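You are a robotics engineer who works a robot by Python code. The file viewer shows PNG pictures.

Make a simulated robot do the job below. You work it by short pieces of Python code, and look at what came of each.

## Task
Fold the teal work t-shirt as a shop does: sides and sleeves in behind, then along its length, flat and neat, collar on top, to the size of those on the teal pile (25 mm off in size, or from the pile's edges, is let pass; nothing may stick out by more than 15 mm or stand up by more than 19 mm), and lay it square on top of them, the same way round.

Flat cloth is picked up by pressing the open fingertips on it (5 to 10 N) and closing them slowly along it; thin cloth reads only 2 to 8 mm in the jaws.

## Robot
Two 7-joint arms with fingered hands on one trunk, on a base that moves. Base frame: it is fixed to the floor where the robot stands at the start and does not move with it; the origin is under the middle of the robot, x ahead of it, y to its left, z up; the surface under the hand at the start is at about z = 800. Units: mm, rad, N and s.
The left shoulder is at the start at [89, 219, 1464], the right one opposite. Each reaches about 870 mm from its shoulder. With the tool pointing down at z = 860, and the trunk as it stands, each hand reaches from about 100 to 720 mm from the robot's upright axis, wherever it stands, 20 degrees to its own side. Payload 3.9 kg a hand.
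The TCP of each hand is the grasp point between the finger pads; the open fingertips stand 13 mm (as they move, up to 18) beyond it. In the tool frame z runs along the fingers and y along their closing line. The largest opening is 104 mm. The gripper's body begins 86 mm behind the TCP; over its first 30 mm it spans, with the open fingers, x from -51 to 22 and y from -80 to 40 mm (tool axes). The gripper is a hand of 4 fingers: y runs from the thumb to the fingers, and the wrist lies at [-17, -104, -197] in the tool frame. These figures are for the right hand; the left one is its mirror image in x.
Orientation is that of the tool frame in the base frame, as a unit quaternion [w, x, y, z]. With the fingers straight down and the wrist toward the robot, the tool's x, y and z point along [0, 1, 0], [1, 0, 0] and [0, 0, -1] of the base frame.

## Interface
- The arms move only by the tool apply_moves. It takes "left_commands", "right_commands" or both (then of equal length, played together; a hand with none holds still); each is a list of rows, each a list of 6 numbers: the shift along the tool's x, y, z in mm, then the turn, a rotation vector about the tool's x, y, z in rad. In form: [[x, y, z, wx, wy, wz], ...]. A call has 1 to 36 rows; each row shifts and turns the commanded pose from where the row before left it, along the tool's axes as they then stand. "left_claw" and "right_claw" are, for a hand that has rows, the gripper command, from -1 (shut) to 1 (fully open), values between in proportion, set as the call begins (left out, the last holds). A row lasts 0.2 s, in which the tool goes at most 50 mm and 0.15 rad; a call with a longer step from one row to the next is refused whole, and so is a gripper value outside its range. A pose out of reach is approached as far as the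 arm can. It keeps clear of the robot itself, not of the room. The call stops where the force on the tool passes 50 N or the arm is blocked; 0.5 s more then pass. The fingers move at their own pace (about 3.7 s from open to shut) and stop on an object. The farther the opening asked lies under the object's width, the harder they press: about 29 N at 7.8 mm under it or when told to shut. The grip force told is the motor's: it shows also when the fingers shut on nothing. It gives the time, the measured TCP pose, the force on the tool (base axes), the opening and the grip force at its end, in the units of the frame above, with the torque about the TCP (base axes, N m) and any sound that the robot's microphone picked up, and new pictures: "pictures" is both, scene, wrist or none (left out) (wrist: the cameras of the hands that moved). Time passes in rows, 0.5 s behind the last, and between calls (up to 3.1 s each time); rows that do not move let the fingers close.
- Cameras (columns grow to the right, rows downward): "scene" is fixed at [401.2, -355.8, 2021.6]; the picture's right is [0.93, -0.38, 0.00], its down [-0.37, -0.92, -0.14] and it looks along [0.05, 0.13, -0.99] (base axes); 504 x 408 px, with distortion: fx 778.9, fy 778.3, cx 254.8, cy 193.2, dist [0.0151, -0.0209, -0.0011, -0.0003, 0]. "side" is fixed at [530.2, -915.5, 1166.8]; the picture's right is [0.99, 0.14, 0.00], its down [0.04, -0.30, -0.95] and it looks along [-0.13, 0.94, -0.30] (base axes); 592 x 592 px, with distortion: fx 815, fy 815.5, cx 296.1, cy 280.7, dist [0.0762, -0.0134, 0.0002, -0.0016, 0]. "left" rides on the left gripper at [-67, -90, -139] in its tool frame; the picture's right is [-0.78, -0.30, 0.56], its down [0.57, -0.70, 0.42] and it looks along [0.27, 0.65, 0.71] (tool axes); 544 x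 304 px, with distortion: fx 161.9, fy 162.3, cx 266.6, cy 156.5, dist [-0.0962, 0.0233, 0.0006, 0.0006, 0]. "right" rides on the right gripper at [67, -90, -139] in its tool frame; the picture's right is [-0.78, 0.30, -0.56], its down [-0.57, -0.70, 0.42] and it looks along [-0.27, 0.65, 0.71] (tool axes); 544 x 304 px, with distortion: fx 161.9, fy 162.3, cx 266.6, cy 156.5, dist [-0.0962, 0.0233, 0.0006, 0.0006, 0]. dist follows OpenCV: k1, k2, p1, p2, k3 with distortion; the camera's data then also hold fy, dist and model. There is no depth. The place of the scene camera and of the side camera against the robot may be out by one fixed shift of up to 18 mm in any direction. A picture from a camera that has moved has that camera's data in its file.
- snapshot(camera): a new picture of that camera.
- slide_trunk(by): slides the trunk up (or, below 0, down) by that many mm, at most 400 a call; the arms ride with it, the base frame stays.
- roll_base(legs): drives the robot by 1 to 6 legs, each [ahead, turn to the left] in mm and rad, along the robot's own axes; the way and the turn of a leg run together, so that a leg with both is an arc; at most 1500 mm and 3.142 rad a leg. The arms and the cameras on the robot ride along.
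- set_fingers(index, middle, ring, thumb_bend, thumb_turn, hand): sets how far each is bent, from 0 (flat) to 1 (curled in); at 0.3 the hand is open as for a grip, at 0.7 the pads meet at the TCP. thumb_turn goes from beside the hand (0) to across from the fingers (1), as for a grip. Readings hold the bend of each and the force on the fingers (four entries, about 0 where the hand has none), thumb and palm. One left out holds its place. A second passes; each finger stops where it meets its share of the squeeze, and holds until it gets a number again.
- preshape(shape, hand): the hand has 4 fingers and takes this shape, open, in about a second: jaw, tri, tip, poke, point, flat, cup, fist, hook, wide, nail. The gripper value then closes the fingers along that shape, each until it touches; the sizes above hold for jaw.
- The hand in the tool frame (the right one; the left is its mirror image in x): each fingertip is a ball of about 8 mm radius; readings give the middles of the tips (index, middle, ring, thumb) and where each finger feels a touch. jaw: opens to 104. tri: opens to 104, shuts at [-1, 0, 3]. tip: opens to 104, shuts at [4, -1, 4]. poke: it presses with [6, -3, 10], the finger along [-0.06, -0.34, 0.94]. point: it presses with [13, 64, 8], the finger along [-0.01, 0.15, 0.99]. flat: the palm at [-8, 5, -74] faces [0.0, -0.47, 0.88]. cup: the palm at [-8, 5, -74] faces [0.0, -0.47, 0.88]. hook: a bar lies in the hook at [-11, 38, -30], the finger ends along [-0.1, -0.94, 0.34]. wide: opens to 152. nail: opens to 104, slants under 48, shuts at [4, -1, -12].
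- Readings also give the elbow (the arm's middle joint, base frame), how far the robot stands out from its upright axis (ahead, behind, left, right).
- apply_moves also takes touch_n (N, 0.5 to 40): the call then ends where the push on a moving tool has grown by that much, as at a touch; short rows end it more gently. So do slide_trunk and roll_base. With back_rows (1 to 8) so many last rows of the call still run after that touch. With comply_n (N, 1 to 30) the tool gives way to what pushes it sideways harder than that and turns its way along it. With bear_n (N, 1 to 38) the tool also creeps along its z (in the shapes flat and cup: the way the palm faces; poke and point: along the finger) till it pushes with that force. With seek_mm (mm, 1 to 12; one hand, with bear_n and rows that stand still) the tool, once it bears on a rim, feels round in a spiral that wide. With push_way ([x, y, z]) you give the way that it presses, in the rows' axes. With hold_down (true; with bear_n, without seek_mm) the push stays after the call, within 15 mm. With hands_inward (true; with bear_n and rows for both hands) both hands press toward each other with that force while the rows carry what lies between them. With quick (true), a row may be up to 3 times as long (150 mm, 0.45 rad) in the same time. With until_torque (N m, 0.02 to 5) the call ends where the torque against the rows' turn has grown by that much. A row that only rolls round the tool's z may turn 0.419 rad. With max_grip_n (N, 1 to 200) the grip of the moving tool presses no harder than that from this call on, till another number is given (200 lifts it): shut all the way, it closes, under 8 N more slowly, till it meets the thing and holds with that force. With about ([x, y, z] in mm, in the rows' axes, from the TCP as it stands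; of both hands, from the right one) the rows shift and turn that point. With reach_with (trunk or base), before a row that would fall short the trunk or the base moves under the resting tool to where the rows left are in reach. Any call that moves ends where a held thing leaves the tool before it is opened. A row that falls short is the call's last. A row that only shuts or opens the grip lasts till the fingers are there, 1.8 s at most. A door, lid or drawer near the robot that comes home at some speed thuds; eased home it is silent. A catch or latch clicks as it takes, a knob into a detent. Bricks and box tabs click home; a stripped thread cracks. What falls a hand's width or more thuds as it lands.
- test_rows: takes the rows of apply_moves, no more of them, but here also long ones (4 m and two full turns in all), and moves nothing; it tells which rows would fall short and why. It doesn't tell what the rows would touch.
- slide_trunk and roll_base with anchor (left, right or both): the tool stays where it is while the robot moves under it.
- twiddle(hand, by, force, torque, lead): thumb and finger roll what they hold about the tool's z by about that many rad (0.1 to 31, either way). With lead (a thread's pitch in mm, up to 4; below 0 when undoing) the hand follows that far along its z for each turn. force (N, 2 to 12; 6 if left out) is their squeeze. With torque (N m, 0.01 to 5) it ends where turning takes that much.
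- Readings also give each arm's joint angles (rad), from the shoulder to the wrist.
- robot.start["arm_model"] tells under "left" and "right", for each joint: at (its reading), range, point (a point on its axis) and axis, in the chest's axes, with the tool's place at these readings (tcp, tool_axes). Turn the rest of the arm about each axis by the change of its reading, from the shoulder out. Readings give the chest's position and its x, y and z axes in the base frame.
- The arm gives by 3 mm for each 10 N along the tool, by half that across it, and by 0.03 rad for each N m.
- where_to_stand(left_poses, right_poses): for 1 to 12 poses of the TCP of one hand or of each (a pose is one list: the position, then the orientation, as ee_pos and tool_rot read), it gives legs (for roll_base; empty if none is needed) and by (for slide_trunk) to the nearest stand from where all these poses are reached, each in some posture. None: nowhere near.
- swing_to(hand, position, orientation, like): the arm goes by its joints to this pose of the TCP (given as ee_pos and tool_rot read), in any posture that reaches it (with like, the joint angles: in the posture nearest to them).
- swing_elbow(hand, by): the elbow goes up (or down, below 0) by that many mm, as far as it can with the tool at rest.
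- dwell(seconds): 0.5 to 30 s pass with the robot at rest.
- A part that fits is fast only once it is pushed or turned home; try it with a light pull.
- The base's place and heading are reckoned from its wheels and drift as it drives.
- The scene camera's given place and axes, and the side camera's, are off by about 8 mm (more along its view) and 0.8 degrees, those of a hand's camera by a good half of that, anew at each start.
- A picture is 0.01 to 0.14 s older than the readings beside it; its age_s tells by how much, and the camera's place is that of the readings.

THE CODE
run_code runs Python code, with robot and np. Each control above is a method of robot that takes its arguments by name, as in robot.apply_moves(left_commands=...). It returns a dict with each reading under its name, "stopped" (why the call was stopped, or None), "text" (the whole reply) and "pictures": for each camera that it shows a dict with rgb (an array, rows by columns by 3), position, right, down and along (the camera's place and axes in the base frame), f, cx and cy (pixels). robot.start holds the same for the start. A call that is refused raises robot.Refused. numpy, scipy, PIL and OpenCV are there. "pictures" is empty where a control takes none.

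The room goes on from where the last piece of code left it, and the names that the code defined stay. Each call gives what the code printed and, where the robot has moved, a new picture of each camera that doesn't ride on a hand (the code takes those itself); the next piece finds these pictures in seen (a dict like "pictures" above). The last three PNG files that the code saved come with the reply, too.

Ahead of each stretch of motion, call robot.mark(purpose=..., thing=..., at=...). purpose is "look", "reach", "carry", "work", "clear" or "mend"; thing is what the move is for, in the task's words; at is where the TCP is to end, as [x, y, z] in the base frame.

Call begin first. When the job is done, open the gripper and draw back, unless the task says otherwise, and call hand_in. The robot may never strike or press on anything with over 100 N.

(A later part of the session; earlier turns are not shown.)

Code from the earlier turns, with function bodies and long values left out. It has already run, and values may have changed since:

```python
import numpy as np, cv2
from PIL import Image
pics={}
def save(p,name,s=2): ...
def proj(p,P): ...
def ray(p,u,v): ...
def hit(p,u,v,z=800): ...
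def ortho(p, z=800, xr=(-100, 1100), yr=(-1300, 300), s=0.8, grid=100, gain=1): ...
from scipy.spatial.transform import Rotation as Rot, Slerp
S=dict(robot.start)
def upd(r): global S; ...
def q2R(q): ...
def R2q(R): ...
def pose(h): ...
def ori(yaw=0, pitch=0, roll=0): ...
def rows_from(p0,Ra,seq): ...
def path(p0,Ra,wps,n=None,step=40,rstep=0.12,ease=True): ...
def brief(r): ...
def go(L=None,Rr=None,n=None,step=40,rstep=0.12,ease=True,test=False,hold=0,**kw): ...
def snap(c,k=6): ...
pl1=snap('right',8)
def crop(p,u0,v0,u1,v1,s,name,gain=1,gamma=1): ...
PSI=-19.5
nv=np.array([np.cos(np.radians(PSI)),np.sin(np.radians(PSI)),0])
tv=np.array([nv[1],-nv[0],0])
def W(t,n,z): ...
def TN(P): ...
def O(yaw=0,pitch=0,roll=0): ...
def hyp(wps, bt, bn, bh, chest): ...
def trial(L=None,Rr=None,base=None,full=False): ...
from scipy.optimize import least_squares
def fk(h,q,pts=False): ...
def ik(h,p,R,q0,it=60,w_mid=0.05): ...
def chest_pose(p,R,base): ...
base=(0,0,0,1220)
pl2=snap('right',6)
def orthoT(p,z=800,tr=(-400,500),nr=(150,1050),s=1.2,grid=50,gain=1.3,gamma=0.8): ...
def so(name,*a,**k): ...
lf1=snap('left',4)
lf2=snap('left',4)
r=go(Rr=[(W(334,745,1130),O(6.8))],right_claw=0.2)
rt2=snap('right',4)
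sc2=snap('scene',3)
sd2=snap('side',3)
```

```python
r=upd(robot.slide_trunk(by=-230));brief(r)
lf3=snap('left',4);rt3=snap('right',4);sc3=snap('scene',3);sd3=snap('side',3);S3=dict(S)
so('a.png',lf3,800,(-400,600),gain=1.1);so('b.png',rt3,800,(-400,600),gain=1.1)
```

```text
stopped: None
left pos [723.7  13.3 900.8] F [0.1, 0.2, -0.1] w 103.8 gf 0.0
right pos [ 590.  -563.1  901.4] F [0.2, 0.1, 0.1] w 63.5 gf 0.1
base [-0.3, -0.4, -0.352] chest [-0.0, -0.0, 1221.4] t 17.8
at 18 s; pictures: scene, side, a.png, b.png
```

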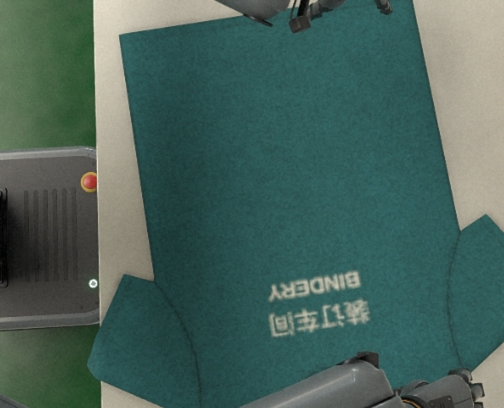

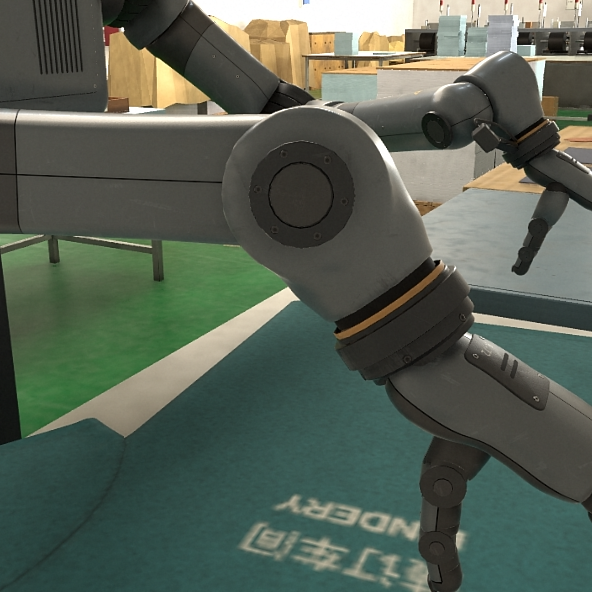

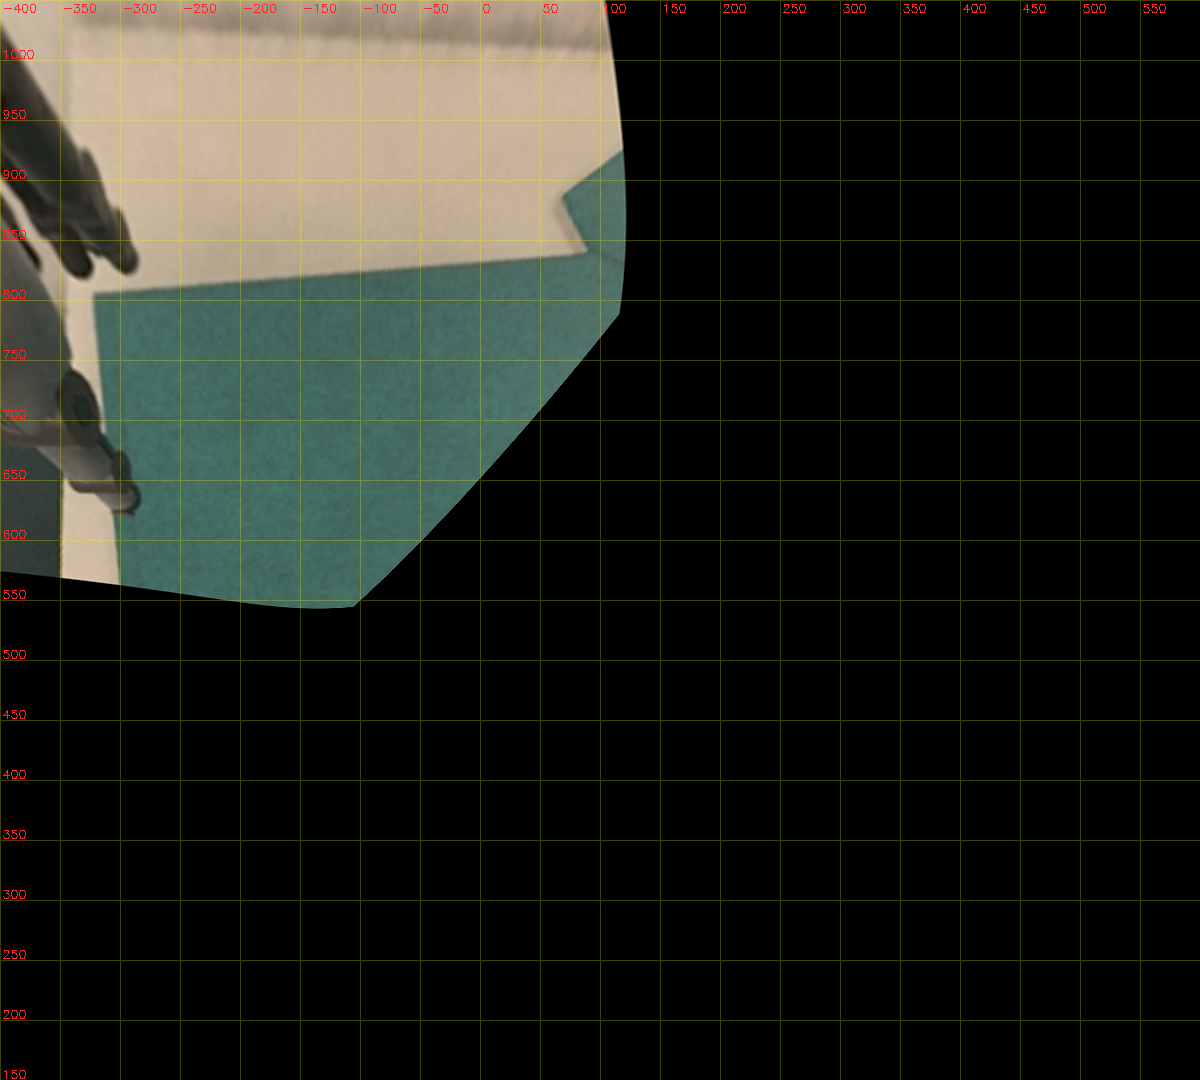

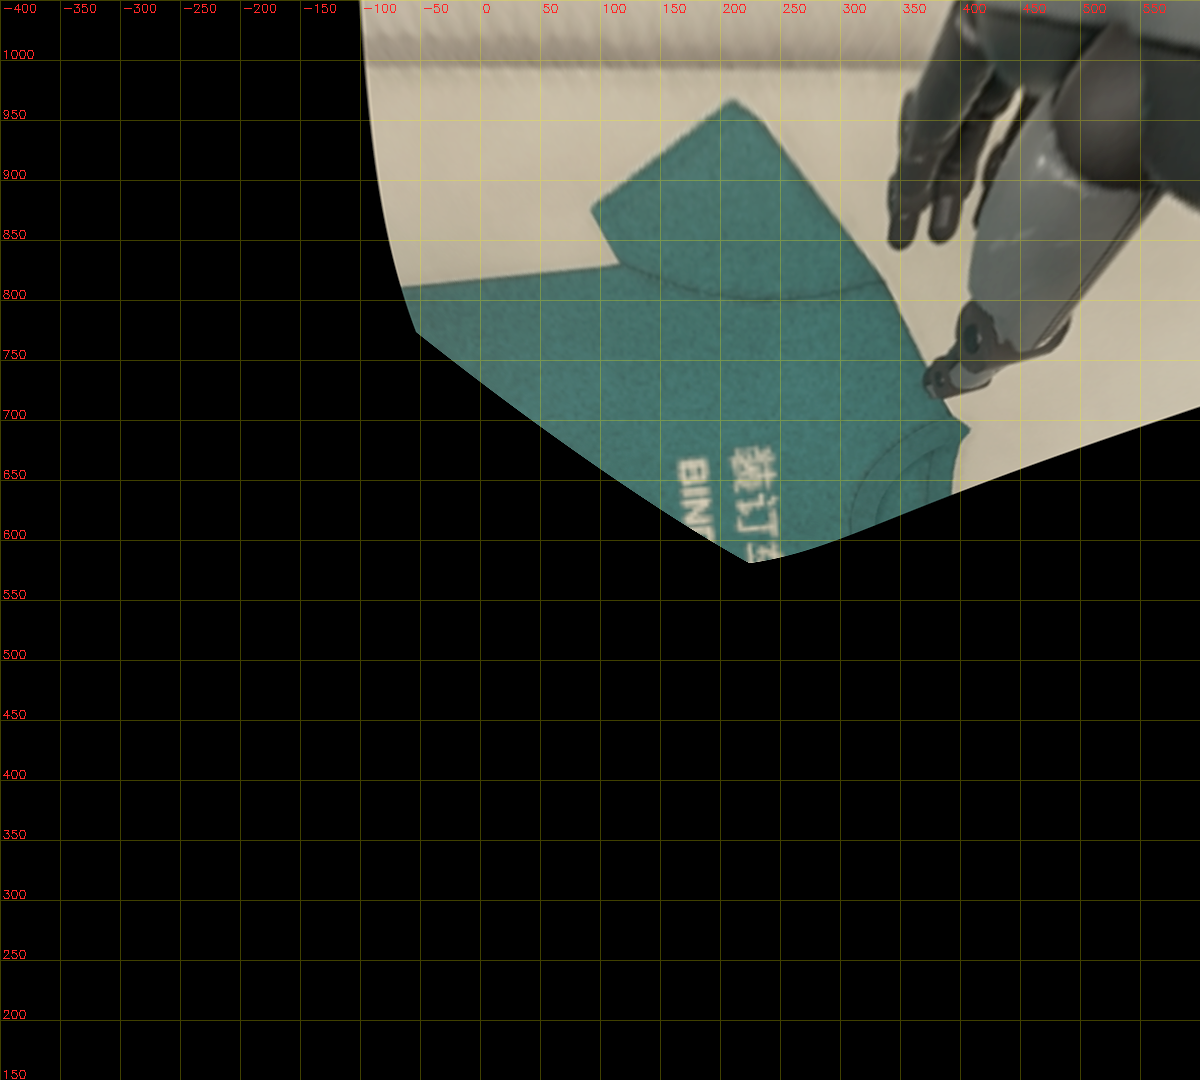

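```python
def tips(h,St=None):
    St=St or S
    return q2R(St[h+'_tool_rot']).apply(np.array(St[h+'_fingertips']))+np.array(St[h+'_ee_pos'])
def overlay(p,pts,box,s,rad=8,gain=1.5):
    u0,v0,u1,v1=box
    im=(np.clip(p['rgb'][v0:v1,u0:u1]/255*gain,0,1)**0.7*255).astype(np.uint8)
    im=cv2.resize(im,None,fx=s,fy=s,interpolation=cv2.INTER_CUBIC)
    for P in pts:
        uv=proj(p,P);d=np.linalg.norm(P-p['position'])
        c=((uv-[u0,v0]+0.5)*s-0.5).round().astype(int)
        cv2.circle(im,(int(c[0]),int(c[1])),int(rad*p['f']/d*s),(255,0,0),1);cv2.circle(im,(int(c[0]),int(c[1])),2,(255,0,0),-1)
    return im
a=overlay(lf3,tips('left'),(210,110,320,280),6);b=overlay(rt3,tips('right'),(220,110,330,280),6)
Image.fromarray(np.hstack([a,b])).save('a.png')
T=np.vstack([tips('left'),tips('right')])
a=overlay(sc3,T,(240,0,440,60),6);b=overlay(sc3,T,(304,340,504,408),6)
Image.fromarray(np.vstack([a,b])).save('b.png')
T0=np.vstack([tips('left',robot.start),tips('right',robot.start)])
Image.fromarray(overlay(pics['side'],T0,(60,0,592,260),2.5,gain=1)).save('c.png')
```

```text
at 18 s; pictures: a.png, b.png, c.png
```

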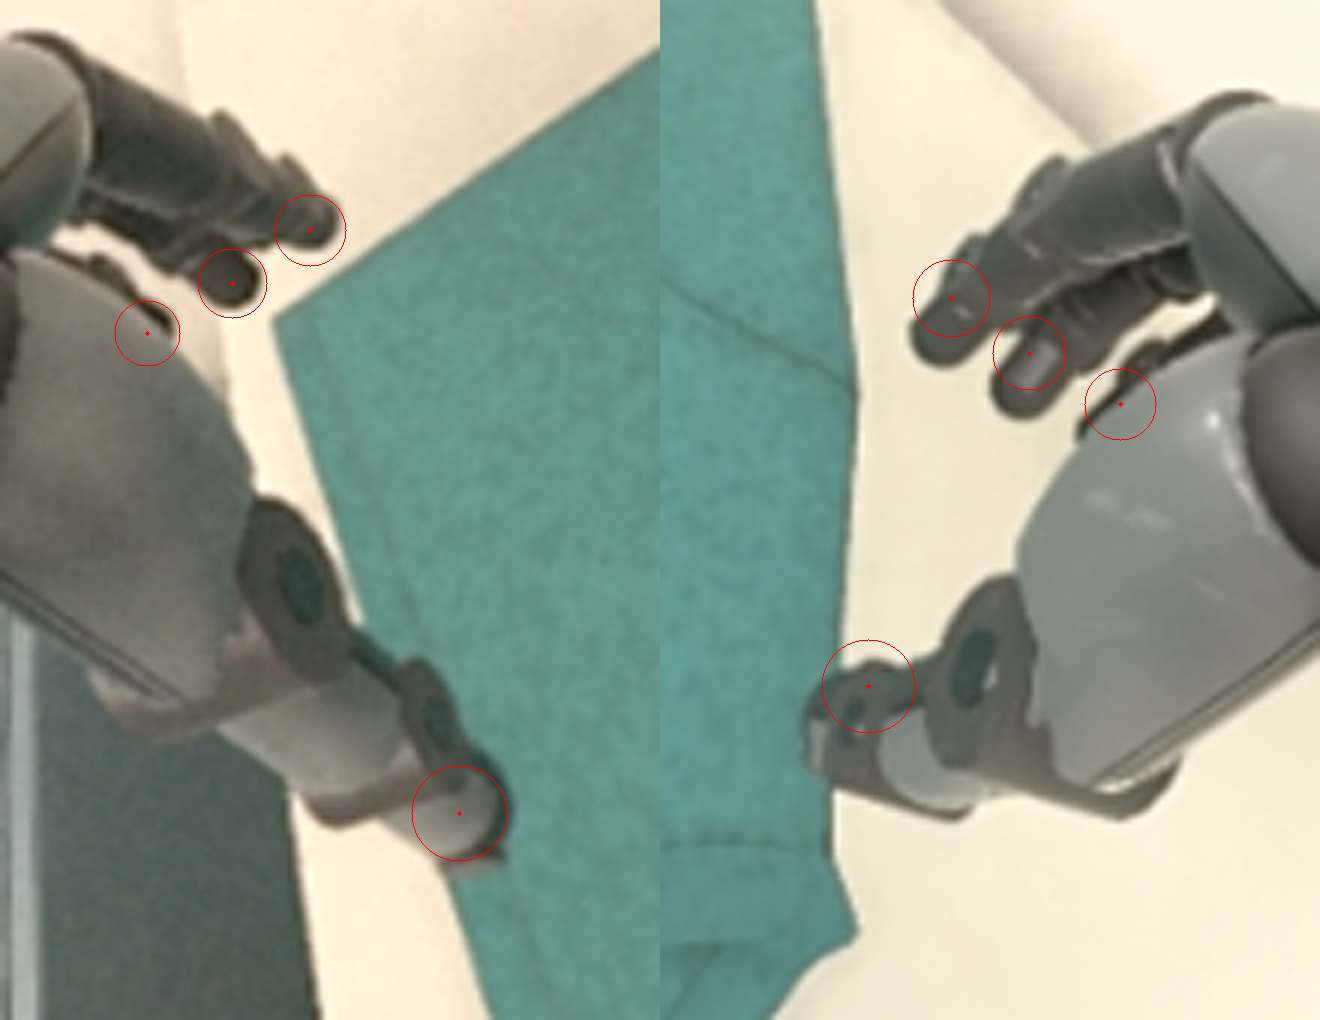

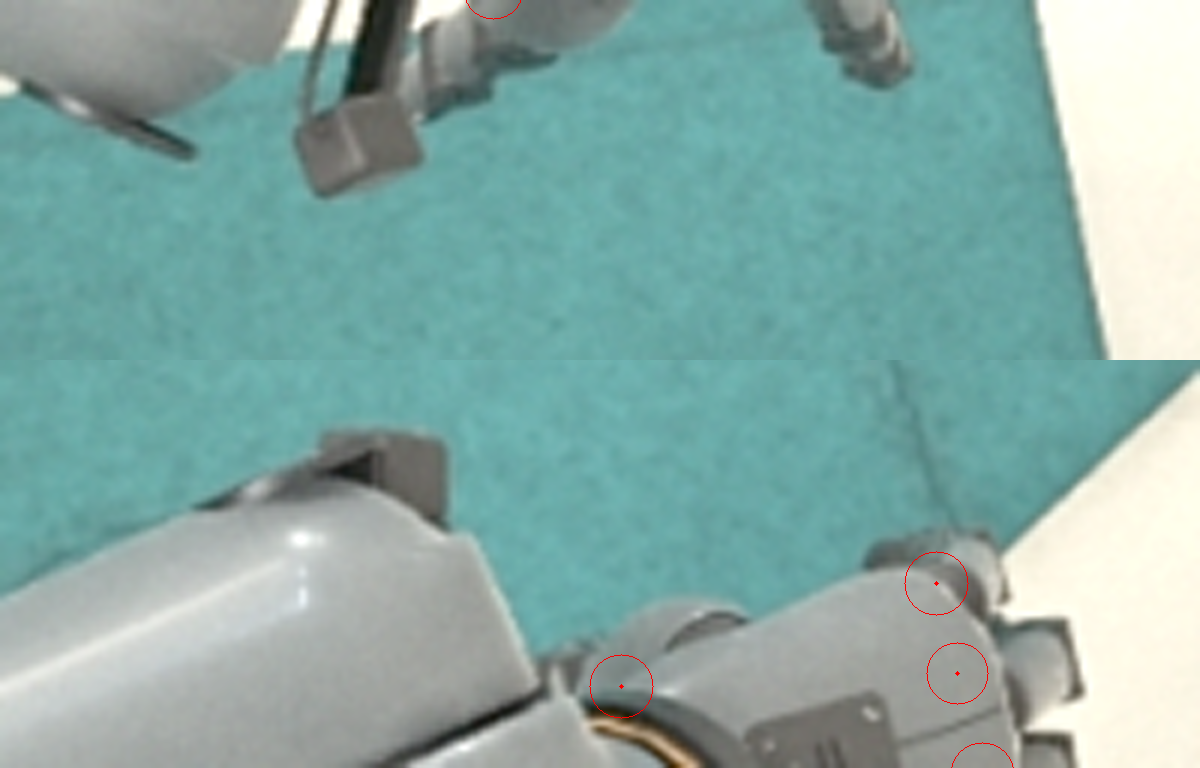

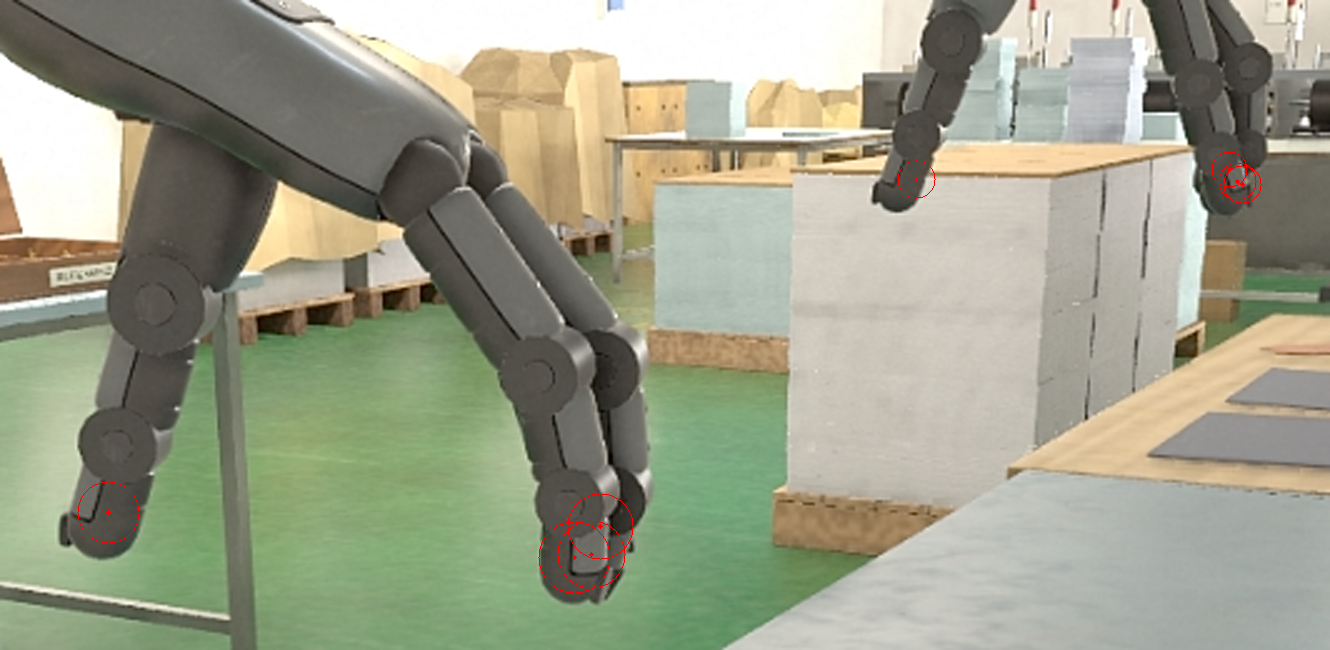

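```python
from skimage import measure
```

```text
Traceback (most recent call last):
  File "code13", line 2, in <module>
    from skimage import measure
ModuleNotFoundError: No module named 'skimage'
at 18 s; pictures: none, as the robot has not moved
```

```python
from scipy.ndimage import map_coordinates, gaussian_filter
V0={'nh':(-240,295),'na':(162,340),'nl':(148,294),'nt':(285,218),'ns':(385,405),'nn':(408,522),'fn':(393,703),'fs':(337,815),'ft':(216,972),'fl':(92,877),'fa':(115,830),'fh':(-293,790)}
E=[('fh','nh'),('nh','na'),('na','nl'),('ns','nn'),('fn','fs'),('fs','ft'),('ft','fl'),('fl','fa'),('fa','fh')]
views={'sc':(sc2,'scene',(-5,-3)),'sd':(sd2,'side',(0,0)),'l0':(pics['left'],'left',(-25,30)),'l1':(lf1,'left',(-20,25)),'l2':(lf2,'left',(-28,10)),'l3':(lf3,'left',(-28,10)),'r0':(pics['right'],'right',(-5,0)),'r2':(rt2,'right',(0,0)),'r3':(rt3,'right',(0,0))}
def edgepts(p,A,B,off,z=800,rng=28,k=14):
    A=np.array(A,float)+off;B=np.array(B,float)+off;d=(B-A)/np.linalg.norm(B-A);nrm=np.array([d[1],-d[0]])
    im=p['rgb'].astype(float);out=[]
    L=np.linalg.norm(B-A);m=min(0.35,28/L)
    for f in np.linspace(m,1-m,max(3,min(k,int(L/25)))):
        c=A+(B-A)*f;s=np.arange(-rng-8,rng+8,0.25);Q=c+s[:,None]*nrm
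        uv=proj(p,Q[:,:1]*tv+Q[:,1:]*nv+[0,0,z]);H,Wd=im.shape[:2]
        if (uv<1).any() or (uv[:,0]>Wd-2).any() or (uv[:,1]>H-2).any(): continue
        col=np.stack([map_coordinates(im[...,i],[uv[:,1],uv[:,0]],order=1) for i in range(3)],-1)
        i0=col[:16].mean(0);i1=col[-16:].mean(0)
        if i0[0]>i1[0]: col=col[::-1];uv=uv[::-1];i0,i1=i1,i0
        if not(i0[1]>i0[0]*1.35 and i1[0]>120 and i1[0]>=i1[1]-2): continue
        g=col[:,0];j=np.argmax(g>(i0[0]+i1[0])/2)
        out.append(uv[j])
    return out
obs=[]
for nm,(p,c,off) in views.items():
    cnt=[]
    for a,b in E:
        pts=edgepts(p,V0[a],V0[b],np.array(off));cnt.append(len(pts))
        if len(pts)>=2:
            for uv in pts: obs.append((nm,a,b,uv))
    print(nm,cnt)
def px(x,y,u0,v0,s): return np.array([u0+(x+0.5)/s-0.5,v0+(y+0.5)/s-0.5])
tl=tips('left',S3);tr_=tips('right',S3);tl0=tips('left',robot.start);tr0=tips('right',robot.start)
tipobs=[('left',lf3,tl[0],px(310,222,210,110,6),0.7),('left',lf3,tl[1],px(231,279,210,110,6),0.7),('left',lf3,tl[3],px(463,802,210,110,6),1.5),
('right',rt3,tr_[0],px(942-660,336,220,110,6),0.7),('right',rt3,tr_[1],px(1023-660,386,220,110,6),0.7),('right',rt3,tr_[3],px(846-660,715,220,110,6),1.5),
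('side',pics['side'],tr0[3],px(104,528,60,0,2.5),5),('side',pics['side'],tl0[3],px(897,193,60,0,2.5),4),
('scene',sc3,tl[0],px(875,58,240,0,6),2.5)]
def corr(p,x):
    # x: shift in camera axes (3), rotation in camera axes (3, deg)
    M=np.array([p['right'],p['down'],p['along']]).T
    M2=M@Rot.from_rotvec(np.radians(x[3:6])).as_matrix()
    q=dict(p);q['position']=p['position']+M@x[:3];q['right'],q['down'],q['along']=M2.T;return q
cams=['scene','side','left','right'];hv=[k for k in views if k[0] in'lr'];vn=list(V0)
nrm_pts={nm:[] for nm in views}
def normd(p,uv):
    d=ray(p,*uv);return np.array([d@p['right'],d@p['down'],d@p['along']])
OB=[(nm,a,b,normd(views[nm][0],uv)) for nm,a,b,uv in obs]
def unpack(x):
    C={c:x[6*i:6*i+6] for i,c in enumerate(cams)};o=24
    Pv={k:x[o+6*i:o+6*i+6] for i,k in enumerate(hv)};o+=6*len(hv)
    V={k:x[o+2*i:o+2*i+2] for i,k in enumerate(vn)};return C,Pv,V,x[-1]
def res(x,zprior=(800,10)):
    C,Pv,V,z=unpack(x);r=[]
    Q={nm:corr(p,C[c]+(Pv[nm] if nm in Pv else 0)) for nm,(p,c,_) in views.items()}
    for nm,a,b,d in OB:
        q=Q[nm];dw=d[0]*q['right']+d[1]*q['down']+d[2]*q['along']
        N=np.cross(W(*V[a],z)-q['position'],W(*V[b],z)-q['position']);N/=np.linalg.norm(N)
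        r.append(N@dw*q['f']/(0.5 if nm[0] in'lr' else 0.8))
    for c,p,P,uv,sg in tipobs: r+=list((proj(corr(p,C[c]),P)-uv)/sg)
    for c in cams:
        r+=list(C[c]/(np.array([12,12,15,0.8,0.8,0.8]) if c[0]=='s' else np.array([4,4,7,0.6,0.6,0.6])))
    for k in hv: r+=list(Pv[k]/np.array([2.5,2.5,2.5,0.3,0.3,0.3]))
    for k in vn: r+=list((V[k]-V0[k])/40)
    r.append((z-zprior[0])/zprior[1]);return np.array(r)
x0=np.r_[np.zeros(24+6*len(hv)),np.ravel([V0[k] for k in vn]),800.]
sol=least_squares(res,x0,loss='soft_l1');C,Pv,V,z=unpack(sol.x)
np.set_printoptions(suppress=True,precision=1)
print(C,Pv,V,z,sep='\n');r=res(sol.x);print(np.median(np.abs(r[:len(OB)])),(np.abs(r[:len(OB)])>3).sum(),len(OB),r[len(OB):len(OB)+18])
```

```text
sc [3, 14, 3, 0, 0, 1, 0, 3, 13]
sd [10, 11, 3, 0, 0, 0, 0, 0, 0]
l0 [6, 0, 0, 0, 1, 7, 6, 3, 14]
l1 [6, 0, 0, 2, 5, 7, 6, 3, 6]
l2 [7, 0, 0, 0, 0, 6, 6, 3, 14]
l3 [2, 0, 0, 0, 0, 0, 1, 3, 13]
r0 [3, 0, 2, 3, 4, 1, 6, 3, 14]
r2 [0, 0, 0, 0, 5, 7, 6, 3, 11]
r3 [0, 0, 0, 0, 2, 6, 6, 3, 6]
{'scene': array([  3.6,  -1.6, -43.8,   0.7,   0.3,   1.3]), 'side': array([ 3.2, -7.1, -5.6, -0.4, -0.2,  0.6]), 'left': array([-1.8, -0.1, -1.5, -0.4,  0.5, -0.2]), 'right': array([ 2.8, -5.9, -4.1,  0.5, -0.3,  0.5])}
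{'l0': array([ 2.8,  1.2, -0.7, -0.1,  0.2,  0.4]), 'l1': array([ 0.1,  2.7, -0.2, -0.4,  0. ,  0.1]), 'l2': array([-1.2, -1. , -0.5,  0.2, -0. , -0.4]), 'l3': array([ 1.6, -1. ,  0.4,  0. ,  0.1, -0.2]), 'r0': array([ 1.2,  0.5,  0.5, -0.2,  0.1,  0.1]), 'r2': array([-0.2, -1.3, -0.6,  0.3, -0. , -0. ]), 'r3': array([-1.2, -1.6, -0. ,  0.1, -0.2,  0.1])}
{'nh': array([-275.7,  301.8]), 'na': array([146.9, 342.8]), 'nl': array([131.5, 299.5]), 'nt': array([285., 218.]), 'ns': array([373.3, 407.9]), 'nn': array([403.1, 523.3]), 'fn': array([392. , 702.5]), 'fs': array([328.5, 831.3]), 'ft': array([203.5, 993.7]), 'fl': array([ 70.6, 891.9]), 'fa': array([ 98.3, 844.5]), 'fh': array([-322.6,  804.2])}
796.9643734448482
0.11286741285877773 1 275 [-0.2  0.5  0.  -0.6 -0.4 -0.2  0.2 -0.4 -0.8  0.1  1.7  0.7  0.1  0.4
  1.  -1.  -0.5  0.1]
at 18 s; pictures: none, as the robot has not moved
```

```python
CAL={k:v.copy() for k,v in C.items()}
def cal(p,c): return corr(p,CAL[c])
a=orthoT(cal(pl1,'right'),845,(980,1380),(540,1000),1.8,gain=1.1);b=orthoT(cal(pl2,'right'),845,(980,1380),(540,1000),1.8,gain=1.1)
Image.fromarray(np.hstack([a,b])).save('a.png')
so('b.png',corr(lf1,CAL['left']+Pv['l1']),797,(-400,600),gain=1.1)
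so('c.png',cal(sc2,'scene'),797,(-400,600),(100,1000),gain=1.1)
```

```text
at 18 s; pictures: a.png, b.png, c.png
```

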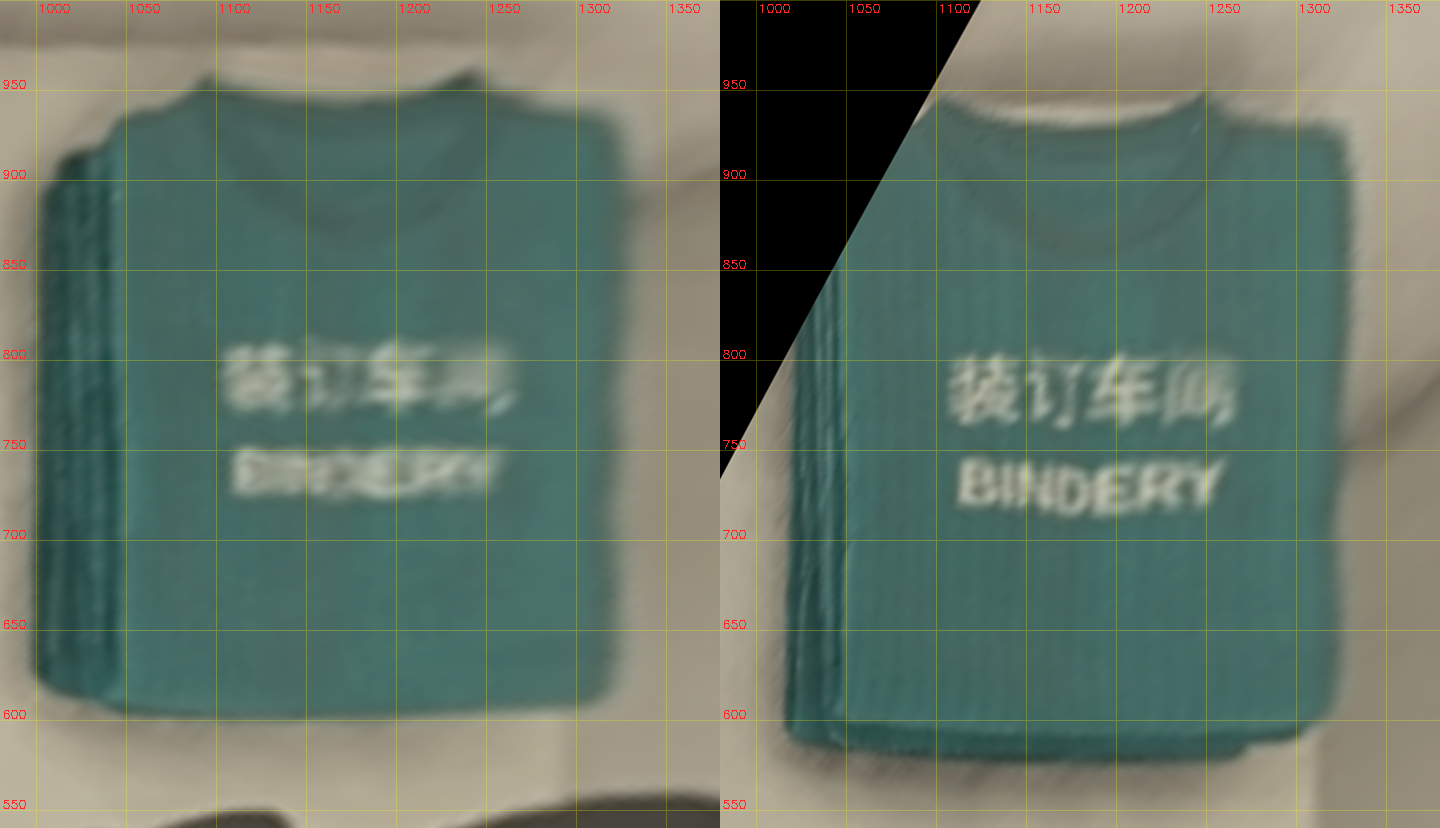

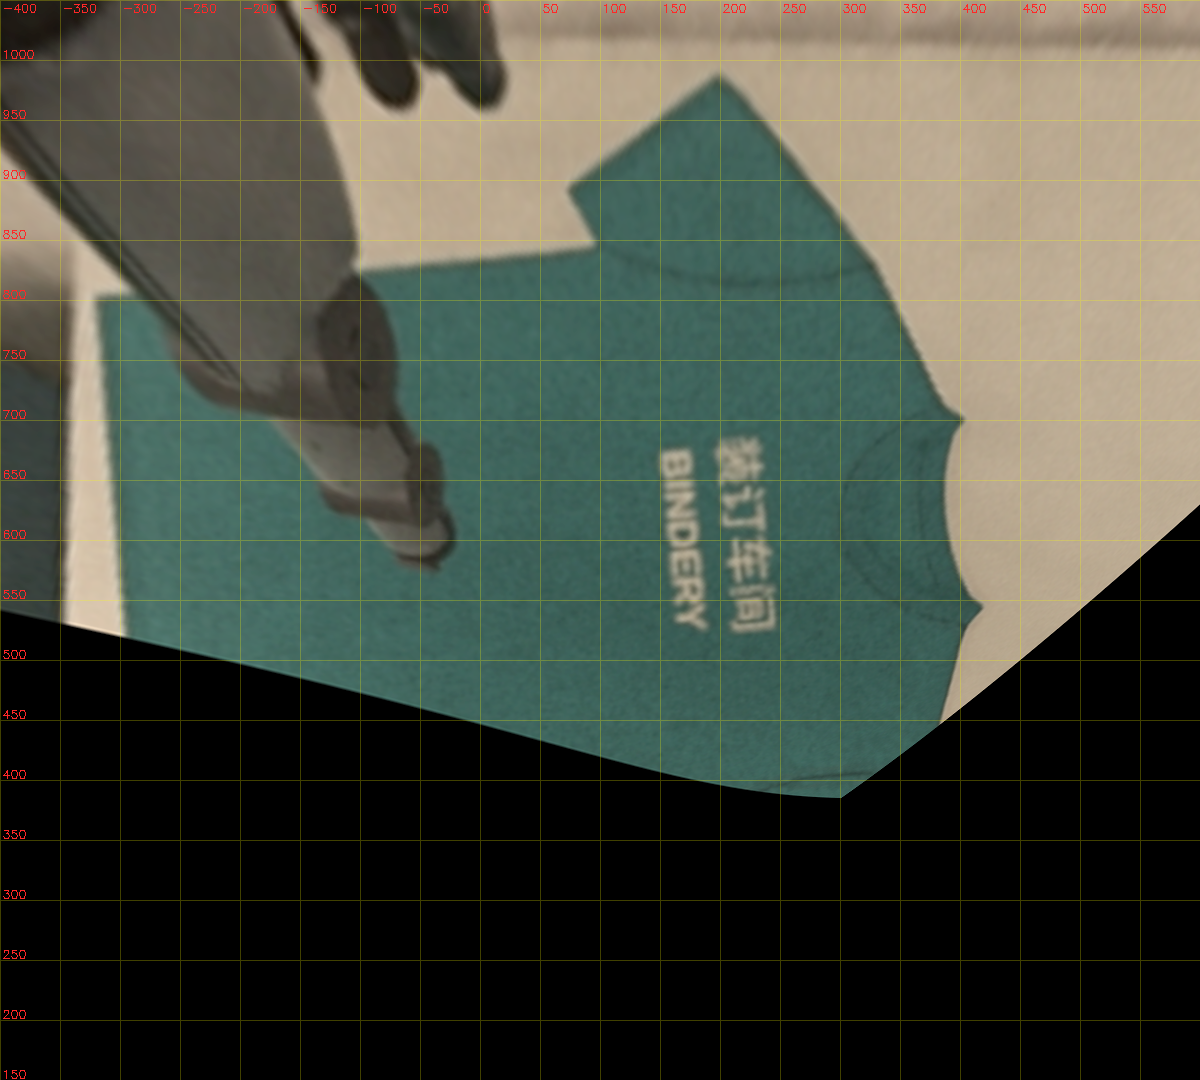

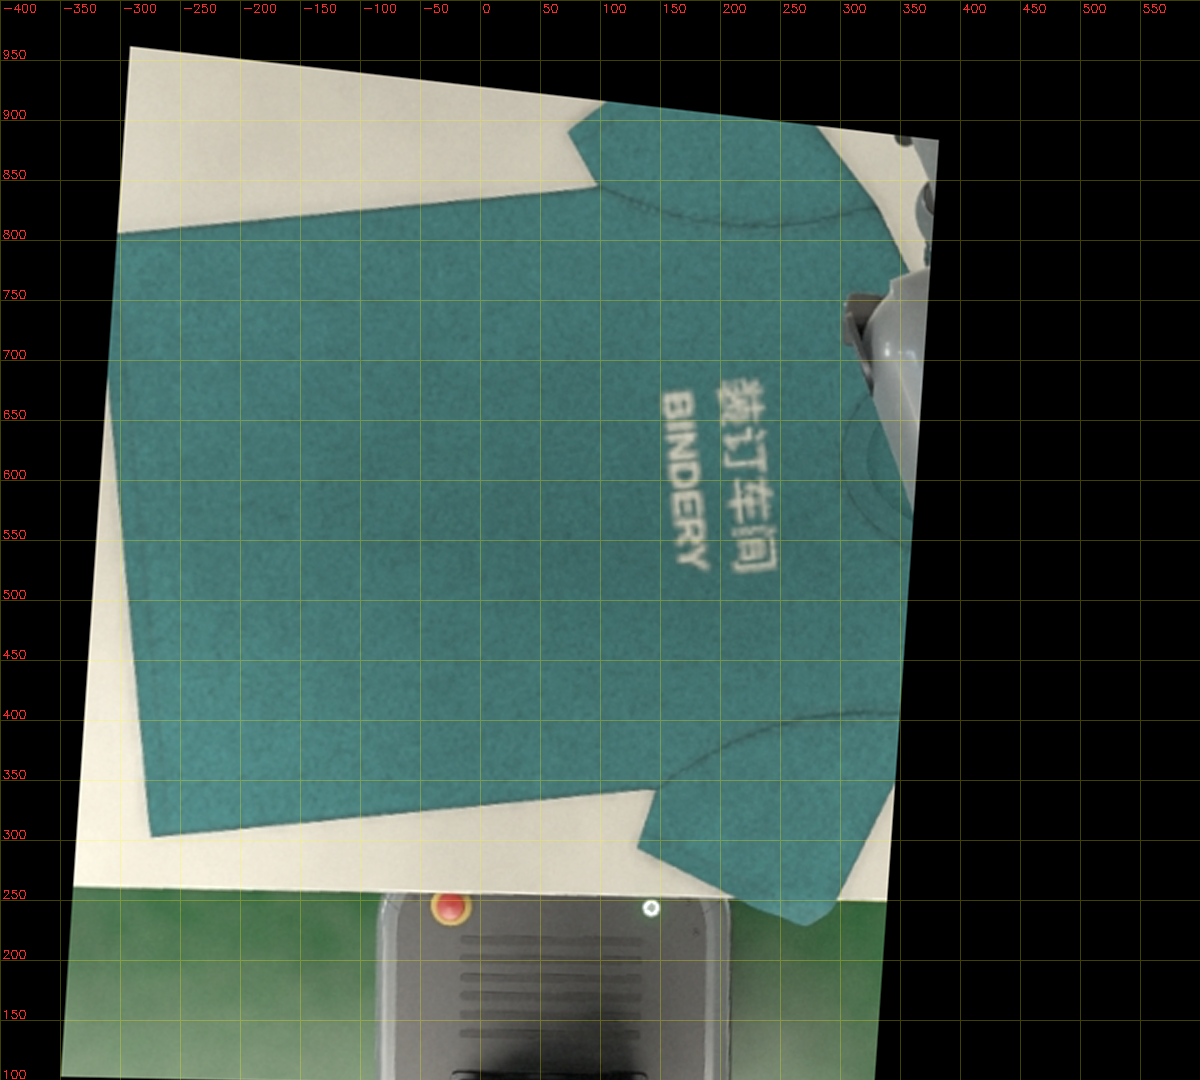

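```python
PL=(-278,697);PR=(324.5,754.5)
robot.mark(purpose='reach',thing='teal work t-shirt, far fold line',at=[float(x) for x in W(*PR,809)])
r=go(L=[(W(*PL,850),O(5.5)),(W(*PL,818),O(5.5))],Rr=[(W(*PR,850),O(5.5)),(W(*PR,818),O(5.5))],n=7,left_claw=0.2,right_claw=0.2)
Z=[[0.]*6]
r=upd(robot.apply_moves(left_commands=Z*8,right_commands=Z*8,bear_n=7));brief(r)
for h in('left','right'): print(TN(S[h+'_ee_pos']),S[h+'_finger forces'],S[h+'_fingertips'])
lf4=snap('left',3);rt4=snap('right',3)
save(lf4,'a.png',2.5);save(rt4,'b.png',2.5)
```

```text
stopped: None
left pos [749.7  29.3 817.1] F [0.1, 0.1, 0.2] w 64.0 gf 0.0
right pos [ 603.6 -557.5  816.8] F [0.1, 0.1, 0.1] w 63.5 gf 0.0
base [-0.3, -0.4, -0.352] chest [0.3, -0.1, 1221.3] t 19.8
stopped: None
left pos [750.3  29.  815.1] F [0.7, 0.6, 7.8] w 64.0 gf 0.0
right pos [ 603.3 -557.3  811.5] F [0.9, -0.4, 7.0] w 61.5 gf 0.1
base [-0.3, -0.4, -0.352] chest [-1.8, 0.5, 1221.6] t 21.9
[-277.8  697.6  815.1] [0.0, 0.0, 0.0, 0.0, 0.0, 0.1] [[-9.4, 39.1, 4.0], [11.0, 39.2, 4.3], [32.9, 39.6, 0.1], [0.5, -39.7, 2.2]]
[323.9 754.7 811.5] [0.0, 0.0, 0.0, 0.1, 0.0, 0.0] [[9.8, 39.9, 4.5], [-10.6, 38.7, 4.1], [-33.4, 38.8, 0.0], [-0.4, -39.8, 2.4]]
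at 22 s; pictures: scene, side, a.png, b.png
```

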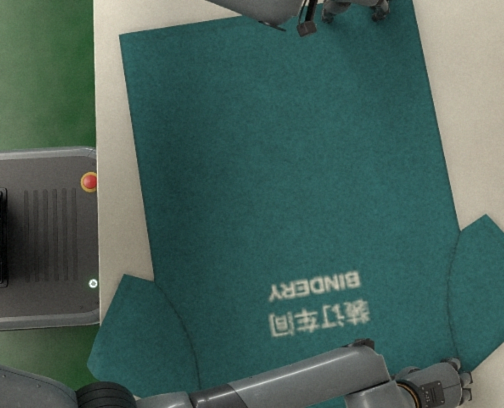

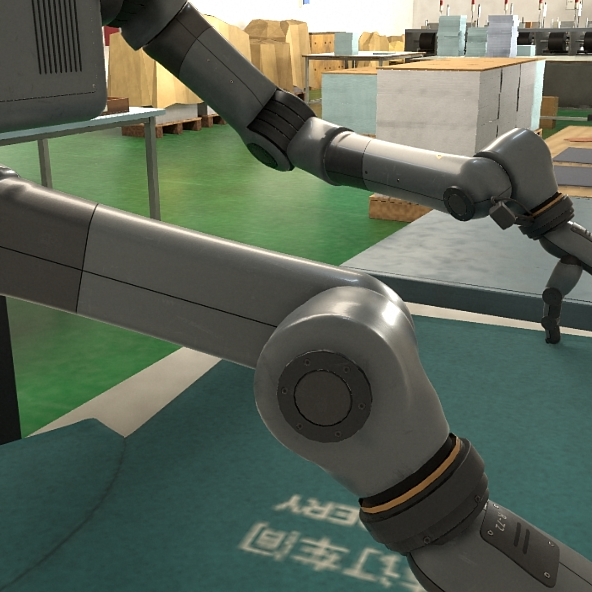

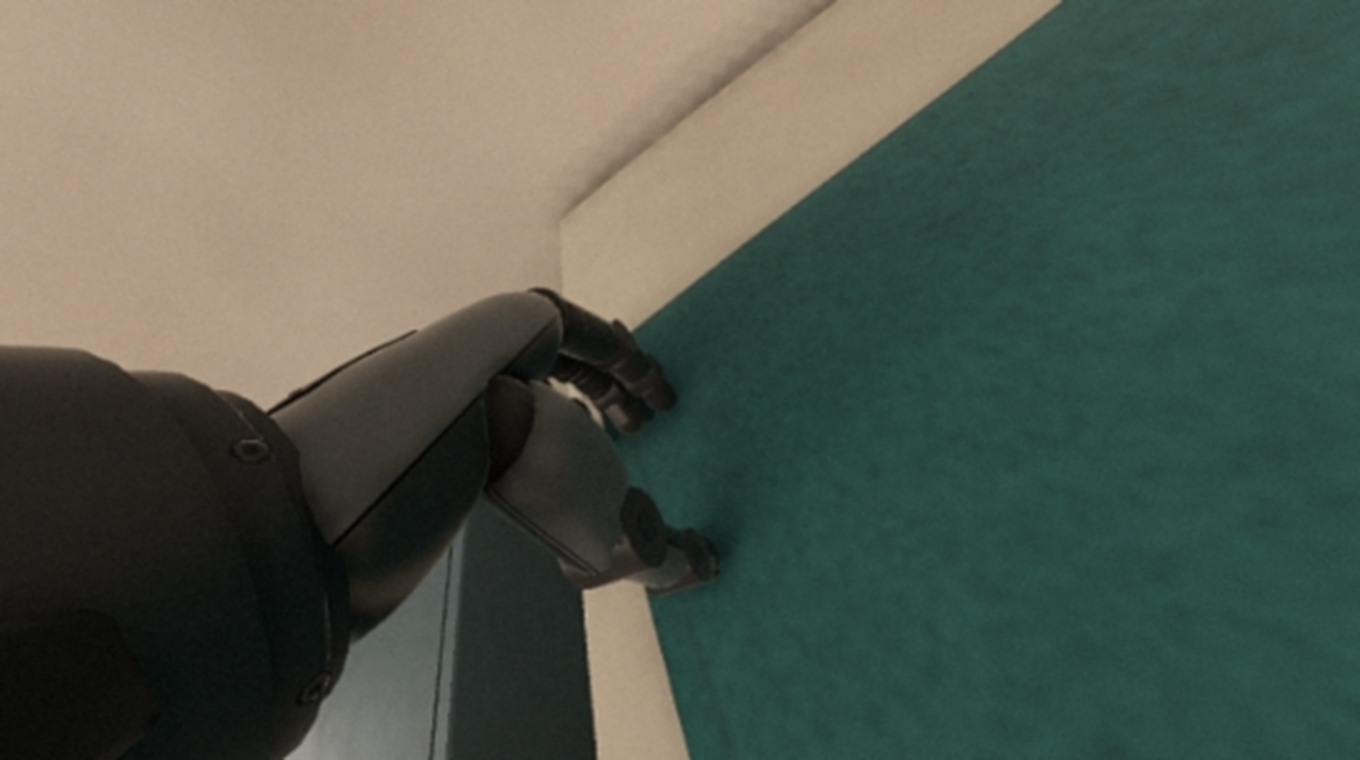

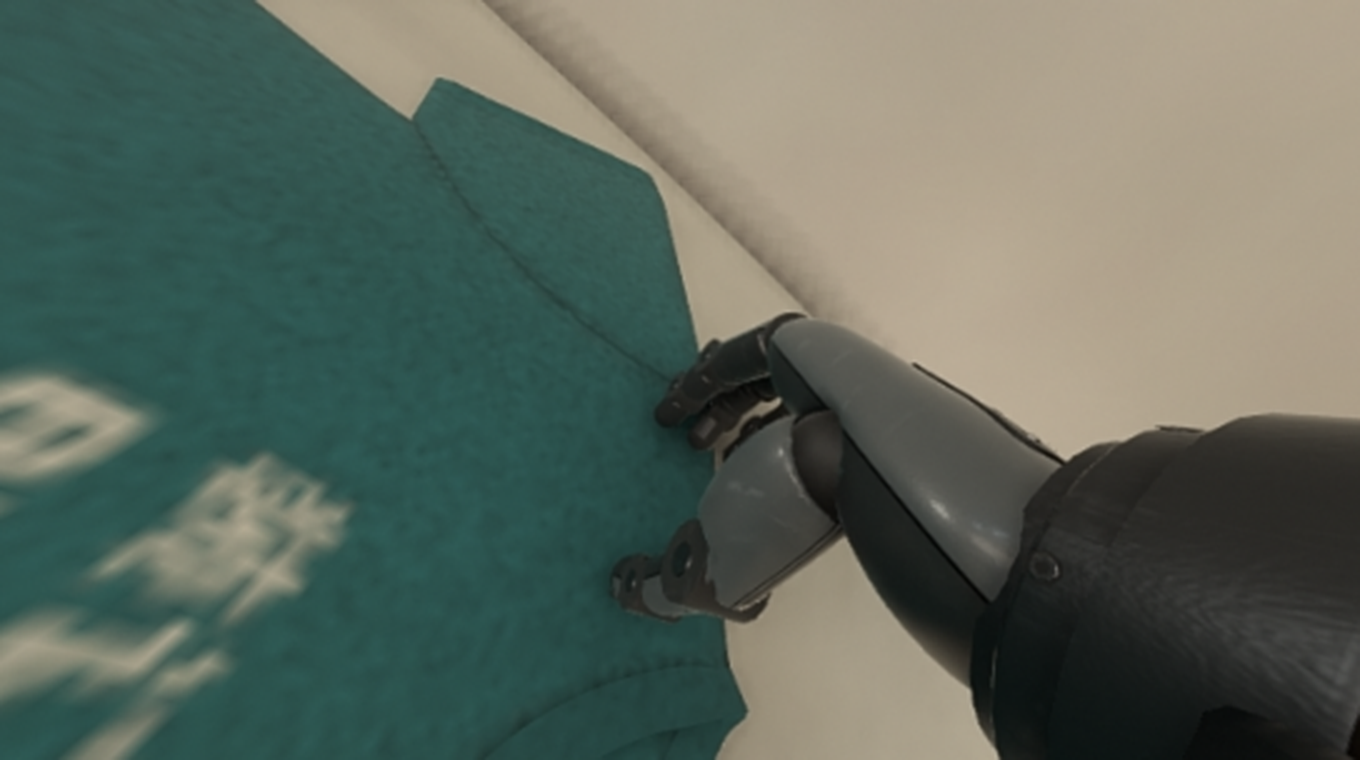

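```python
def load():
    for h in('left','right'):
        p,R=pose(h);F=R.inv().apply(S[h+'_contact_force']);M=R.inv().apply(S[h+'_torque'])*1000
        print(h,'TN',TN(p),'F',F,'M',M,'cop y',round(M[0]/F[2],1) if abs(F[2])>1 else None,'cop x',round(-M[1]/F[2],1) if abs(F[2])>1 else None,'tips z',tips(h)[:,2],'w',S[h+'_width'],S[h+'_finger forces'])
load();print(r['text'])
```

```text
left TN [-277.8  697.6  815.1] F [ 0.8  0.6 -7.8] M [19.4 -4.7 -0. ] cop y -2.5 cop x -0.6 tips z [811.2 810.9 815.1 812.8] w 64.0 [0.0, 0.0, 0.0, 0.0, 0.0, 0.1]
right TN [323.9 754.7 811.5] F [-0.2  1.  -7. ] M [230.6 -25.1   0. ] cop y -33.0 cop x -3.6 tips z [807.3 807.7 811.8 808.8] w 61.5 [0.0, 0.0, 0.0, 0.1, 0.0, 0.0]
clock: 21.9
left_ee_pos: [750.3, 29.0, 815.1]
left_tool_rot: [0.001, 0.786, 0.618, 0.001]
left_contact_force: [0.7, 0.6, 7.8]
left_mean force: [0.05, 0.32, 5.4]
left_torque: [0.0, 0.02, 0.0]
left_width: 64.0
left_gripper_force: 0.0
left_shape: jaw
left_bend: [0.46, 0.46, 0.46, 0.45, 0.99]
left_finger forces: [0.0, 0.0, 0.0, 0.0, 0.0, 0.1]
left_fingertips: [[-9.4, 39.1, 4.0], [11.0, 39.2, 4.3], [32.9, 39.6, 0.1], [0.5, -39.7, 2.2]]
left_joint angles: [0.534, 0.583, -0.531, 1.29, 0.393, -0.979, 0.639]
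left_elbow: [353.0, 246.9, 1025.1]
right_ee_pos: [603.3, -557.3, 811.5]
right_tool_rot: [0.003, 0.786, 0.618, 0.003]
right_contact_force: [0.9, -0.4, 7.0]
right_mean force: [0.48, -0.34, 4.69]
right_torque: [0.03, 0.23, 0.0]
right_width: 61.5
right_gripper_force: 0.1
right_shape: jaw
right_bend: [0.46, 0.46, 0.46, 0.47, 1.0]
right_finger forces: [0.0, 0.0, 0.0, 0.1, 0.0, 0.0]
right_fingertips: [[9.8, 39.9, 4.5], [-10.6, 38.7, 4.1], [-33.4, 38.8, 0.0], [-0.4, -39.8, 2.4]]
right_joint angles: [0.86, 0.59, -0.749, 0.789, 0.92, -0.714, 0.154]
right_elbow: [181.0, -419.1, 1087.1]
left joints allow a turn about the tool's z of: [1.222, -1.396]
right joints allow a turn about the tool's z of: [1.047, -0.175]
trunk travel left (down, up): [-674.0, 266.0]
robot x, y, heading: [-0.3, -0.4, -0.352]
stands out: [830.0, 240.0, 430.0, 400.0]
chest position: [-1.8, 0.5, 1221.6]
chest axes: [[0.939, -0.3438, 0.0018], [0.3438, 0.939, 0.0], [-0.0017, 0.0006, 1.0]]
at 22 s; pictures: none, as the robot has not moved
```

```python
r=upd(robot.apply_moves(left_commands=Z*14,right_commands=[[0,0,0.4,0.012,0,0]]+Z*13,bear_n=7,left_claw=-1,right_claw=-1));brief(r);load()
lf5=snap('left',2);rt5=snap('right',2)
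save(lf5,'a.png',2.5);save(rt5,'b.png',2.5)
```

```text
stopped: None
left pos [750.2  29.1 815.7] F [-1.1, -0.1, 7.2] w 0.0 gf 29.1
right pos [ 603.2 -555.4  812.4] F [-0.6, 1.1, 6.9] w 0.0 gf 28.8
base [-0.3, -0.4, -0.352] chest [-2.3, 0.8, 1221.6] t 25.2
left TN [-277.9  697.5  815.7] F [-0.4 -1.  -7.2] M [ 56.3 -65.2  19.7] cop y -7.8 cop x -9.0 tips z [811.7 811.1 814.5 811.3] w 0.0 [0.1, 0.1, 0.0, 0.1, 0.0, 0.0]
right TN [322.2 754.  812.4] F [ 1.  -0.9 -6.9] M [104.1 -36.4  20.8] cop y -15.1 cop x -5.3 tips z [808.1 807.9 812.9 808.2] w 0.0 [0.1, 0.0, 0.1, 0.1, 0.1, 0.0]
at 25 s; pictures: scene, side, a.png, b.png
```

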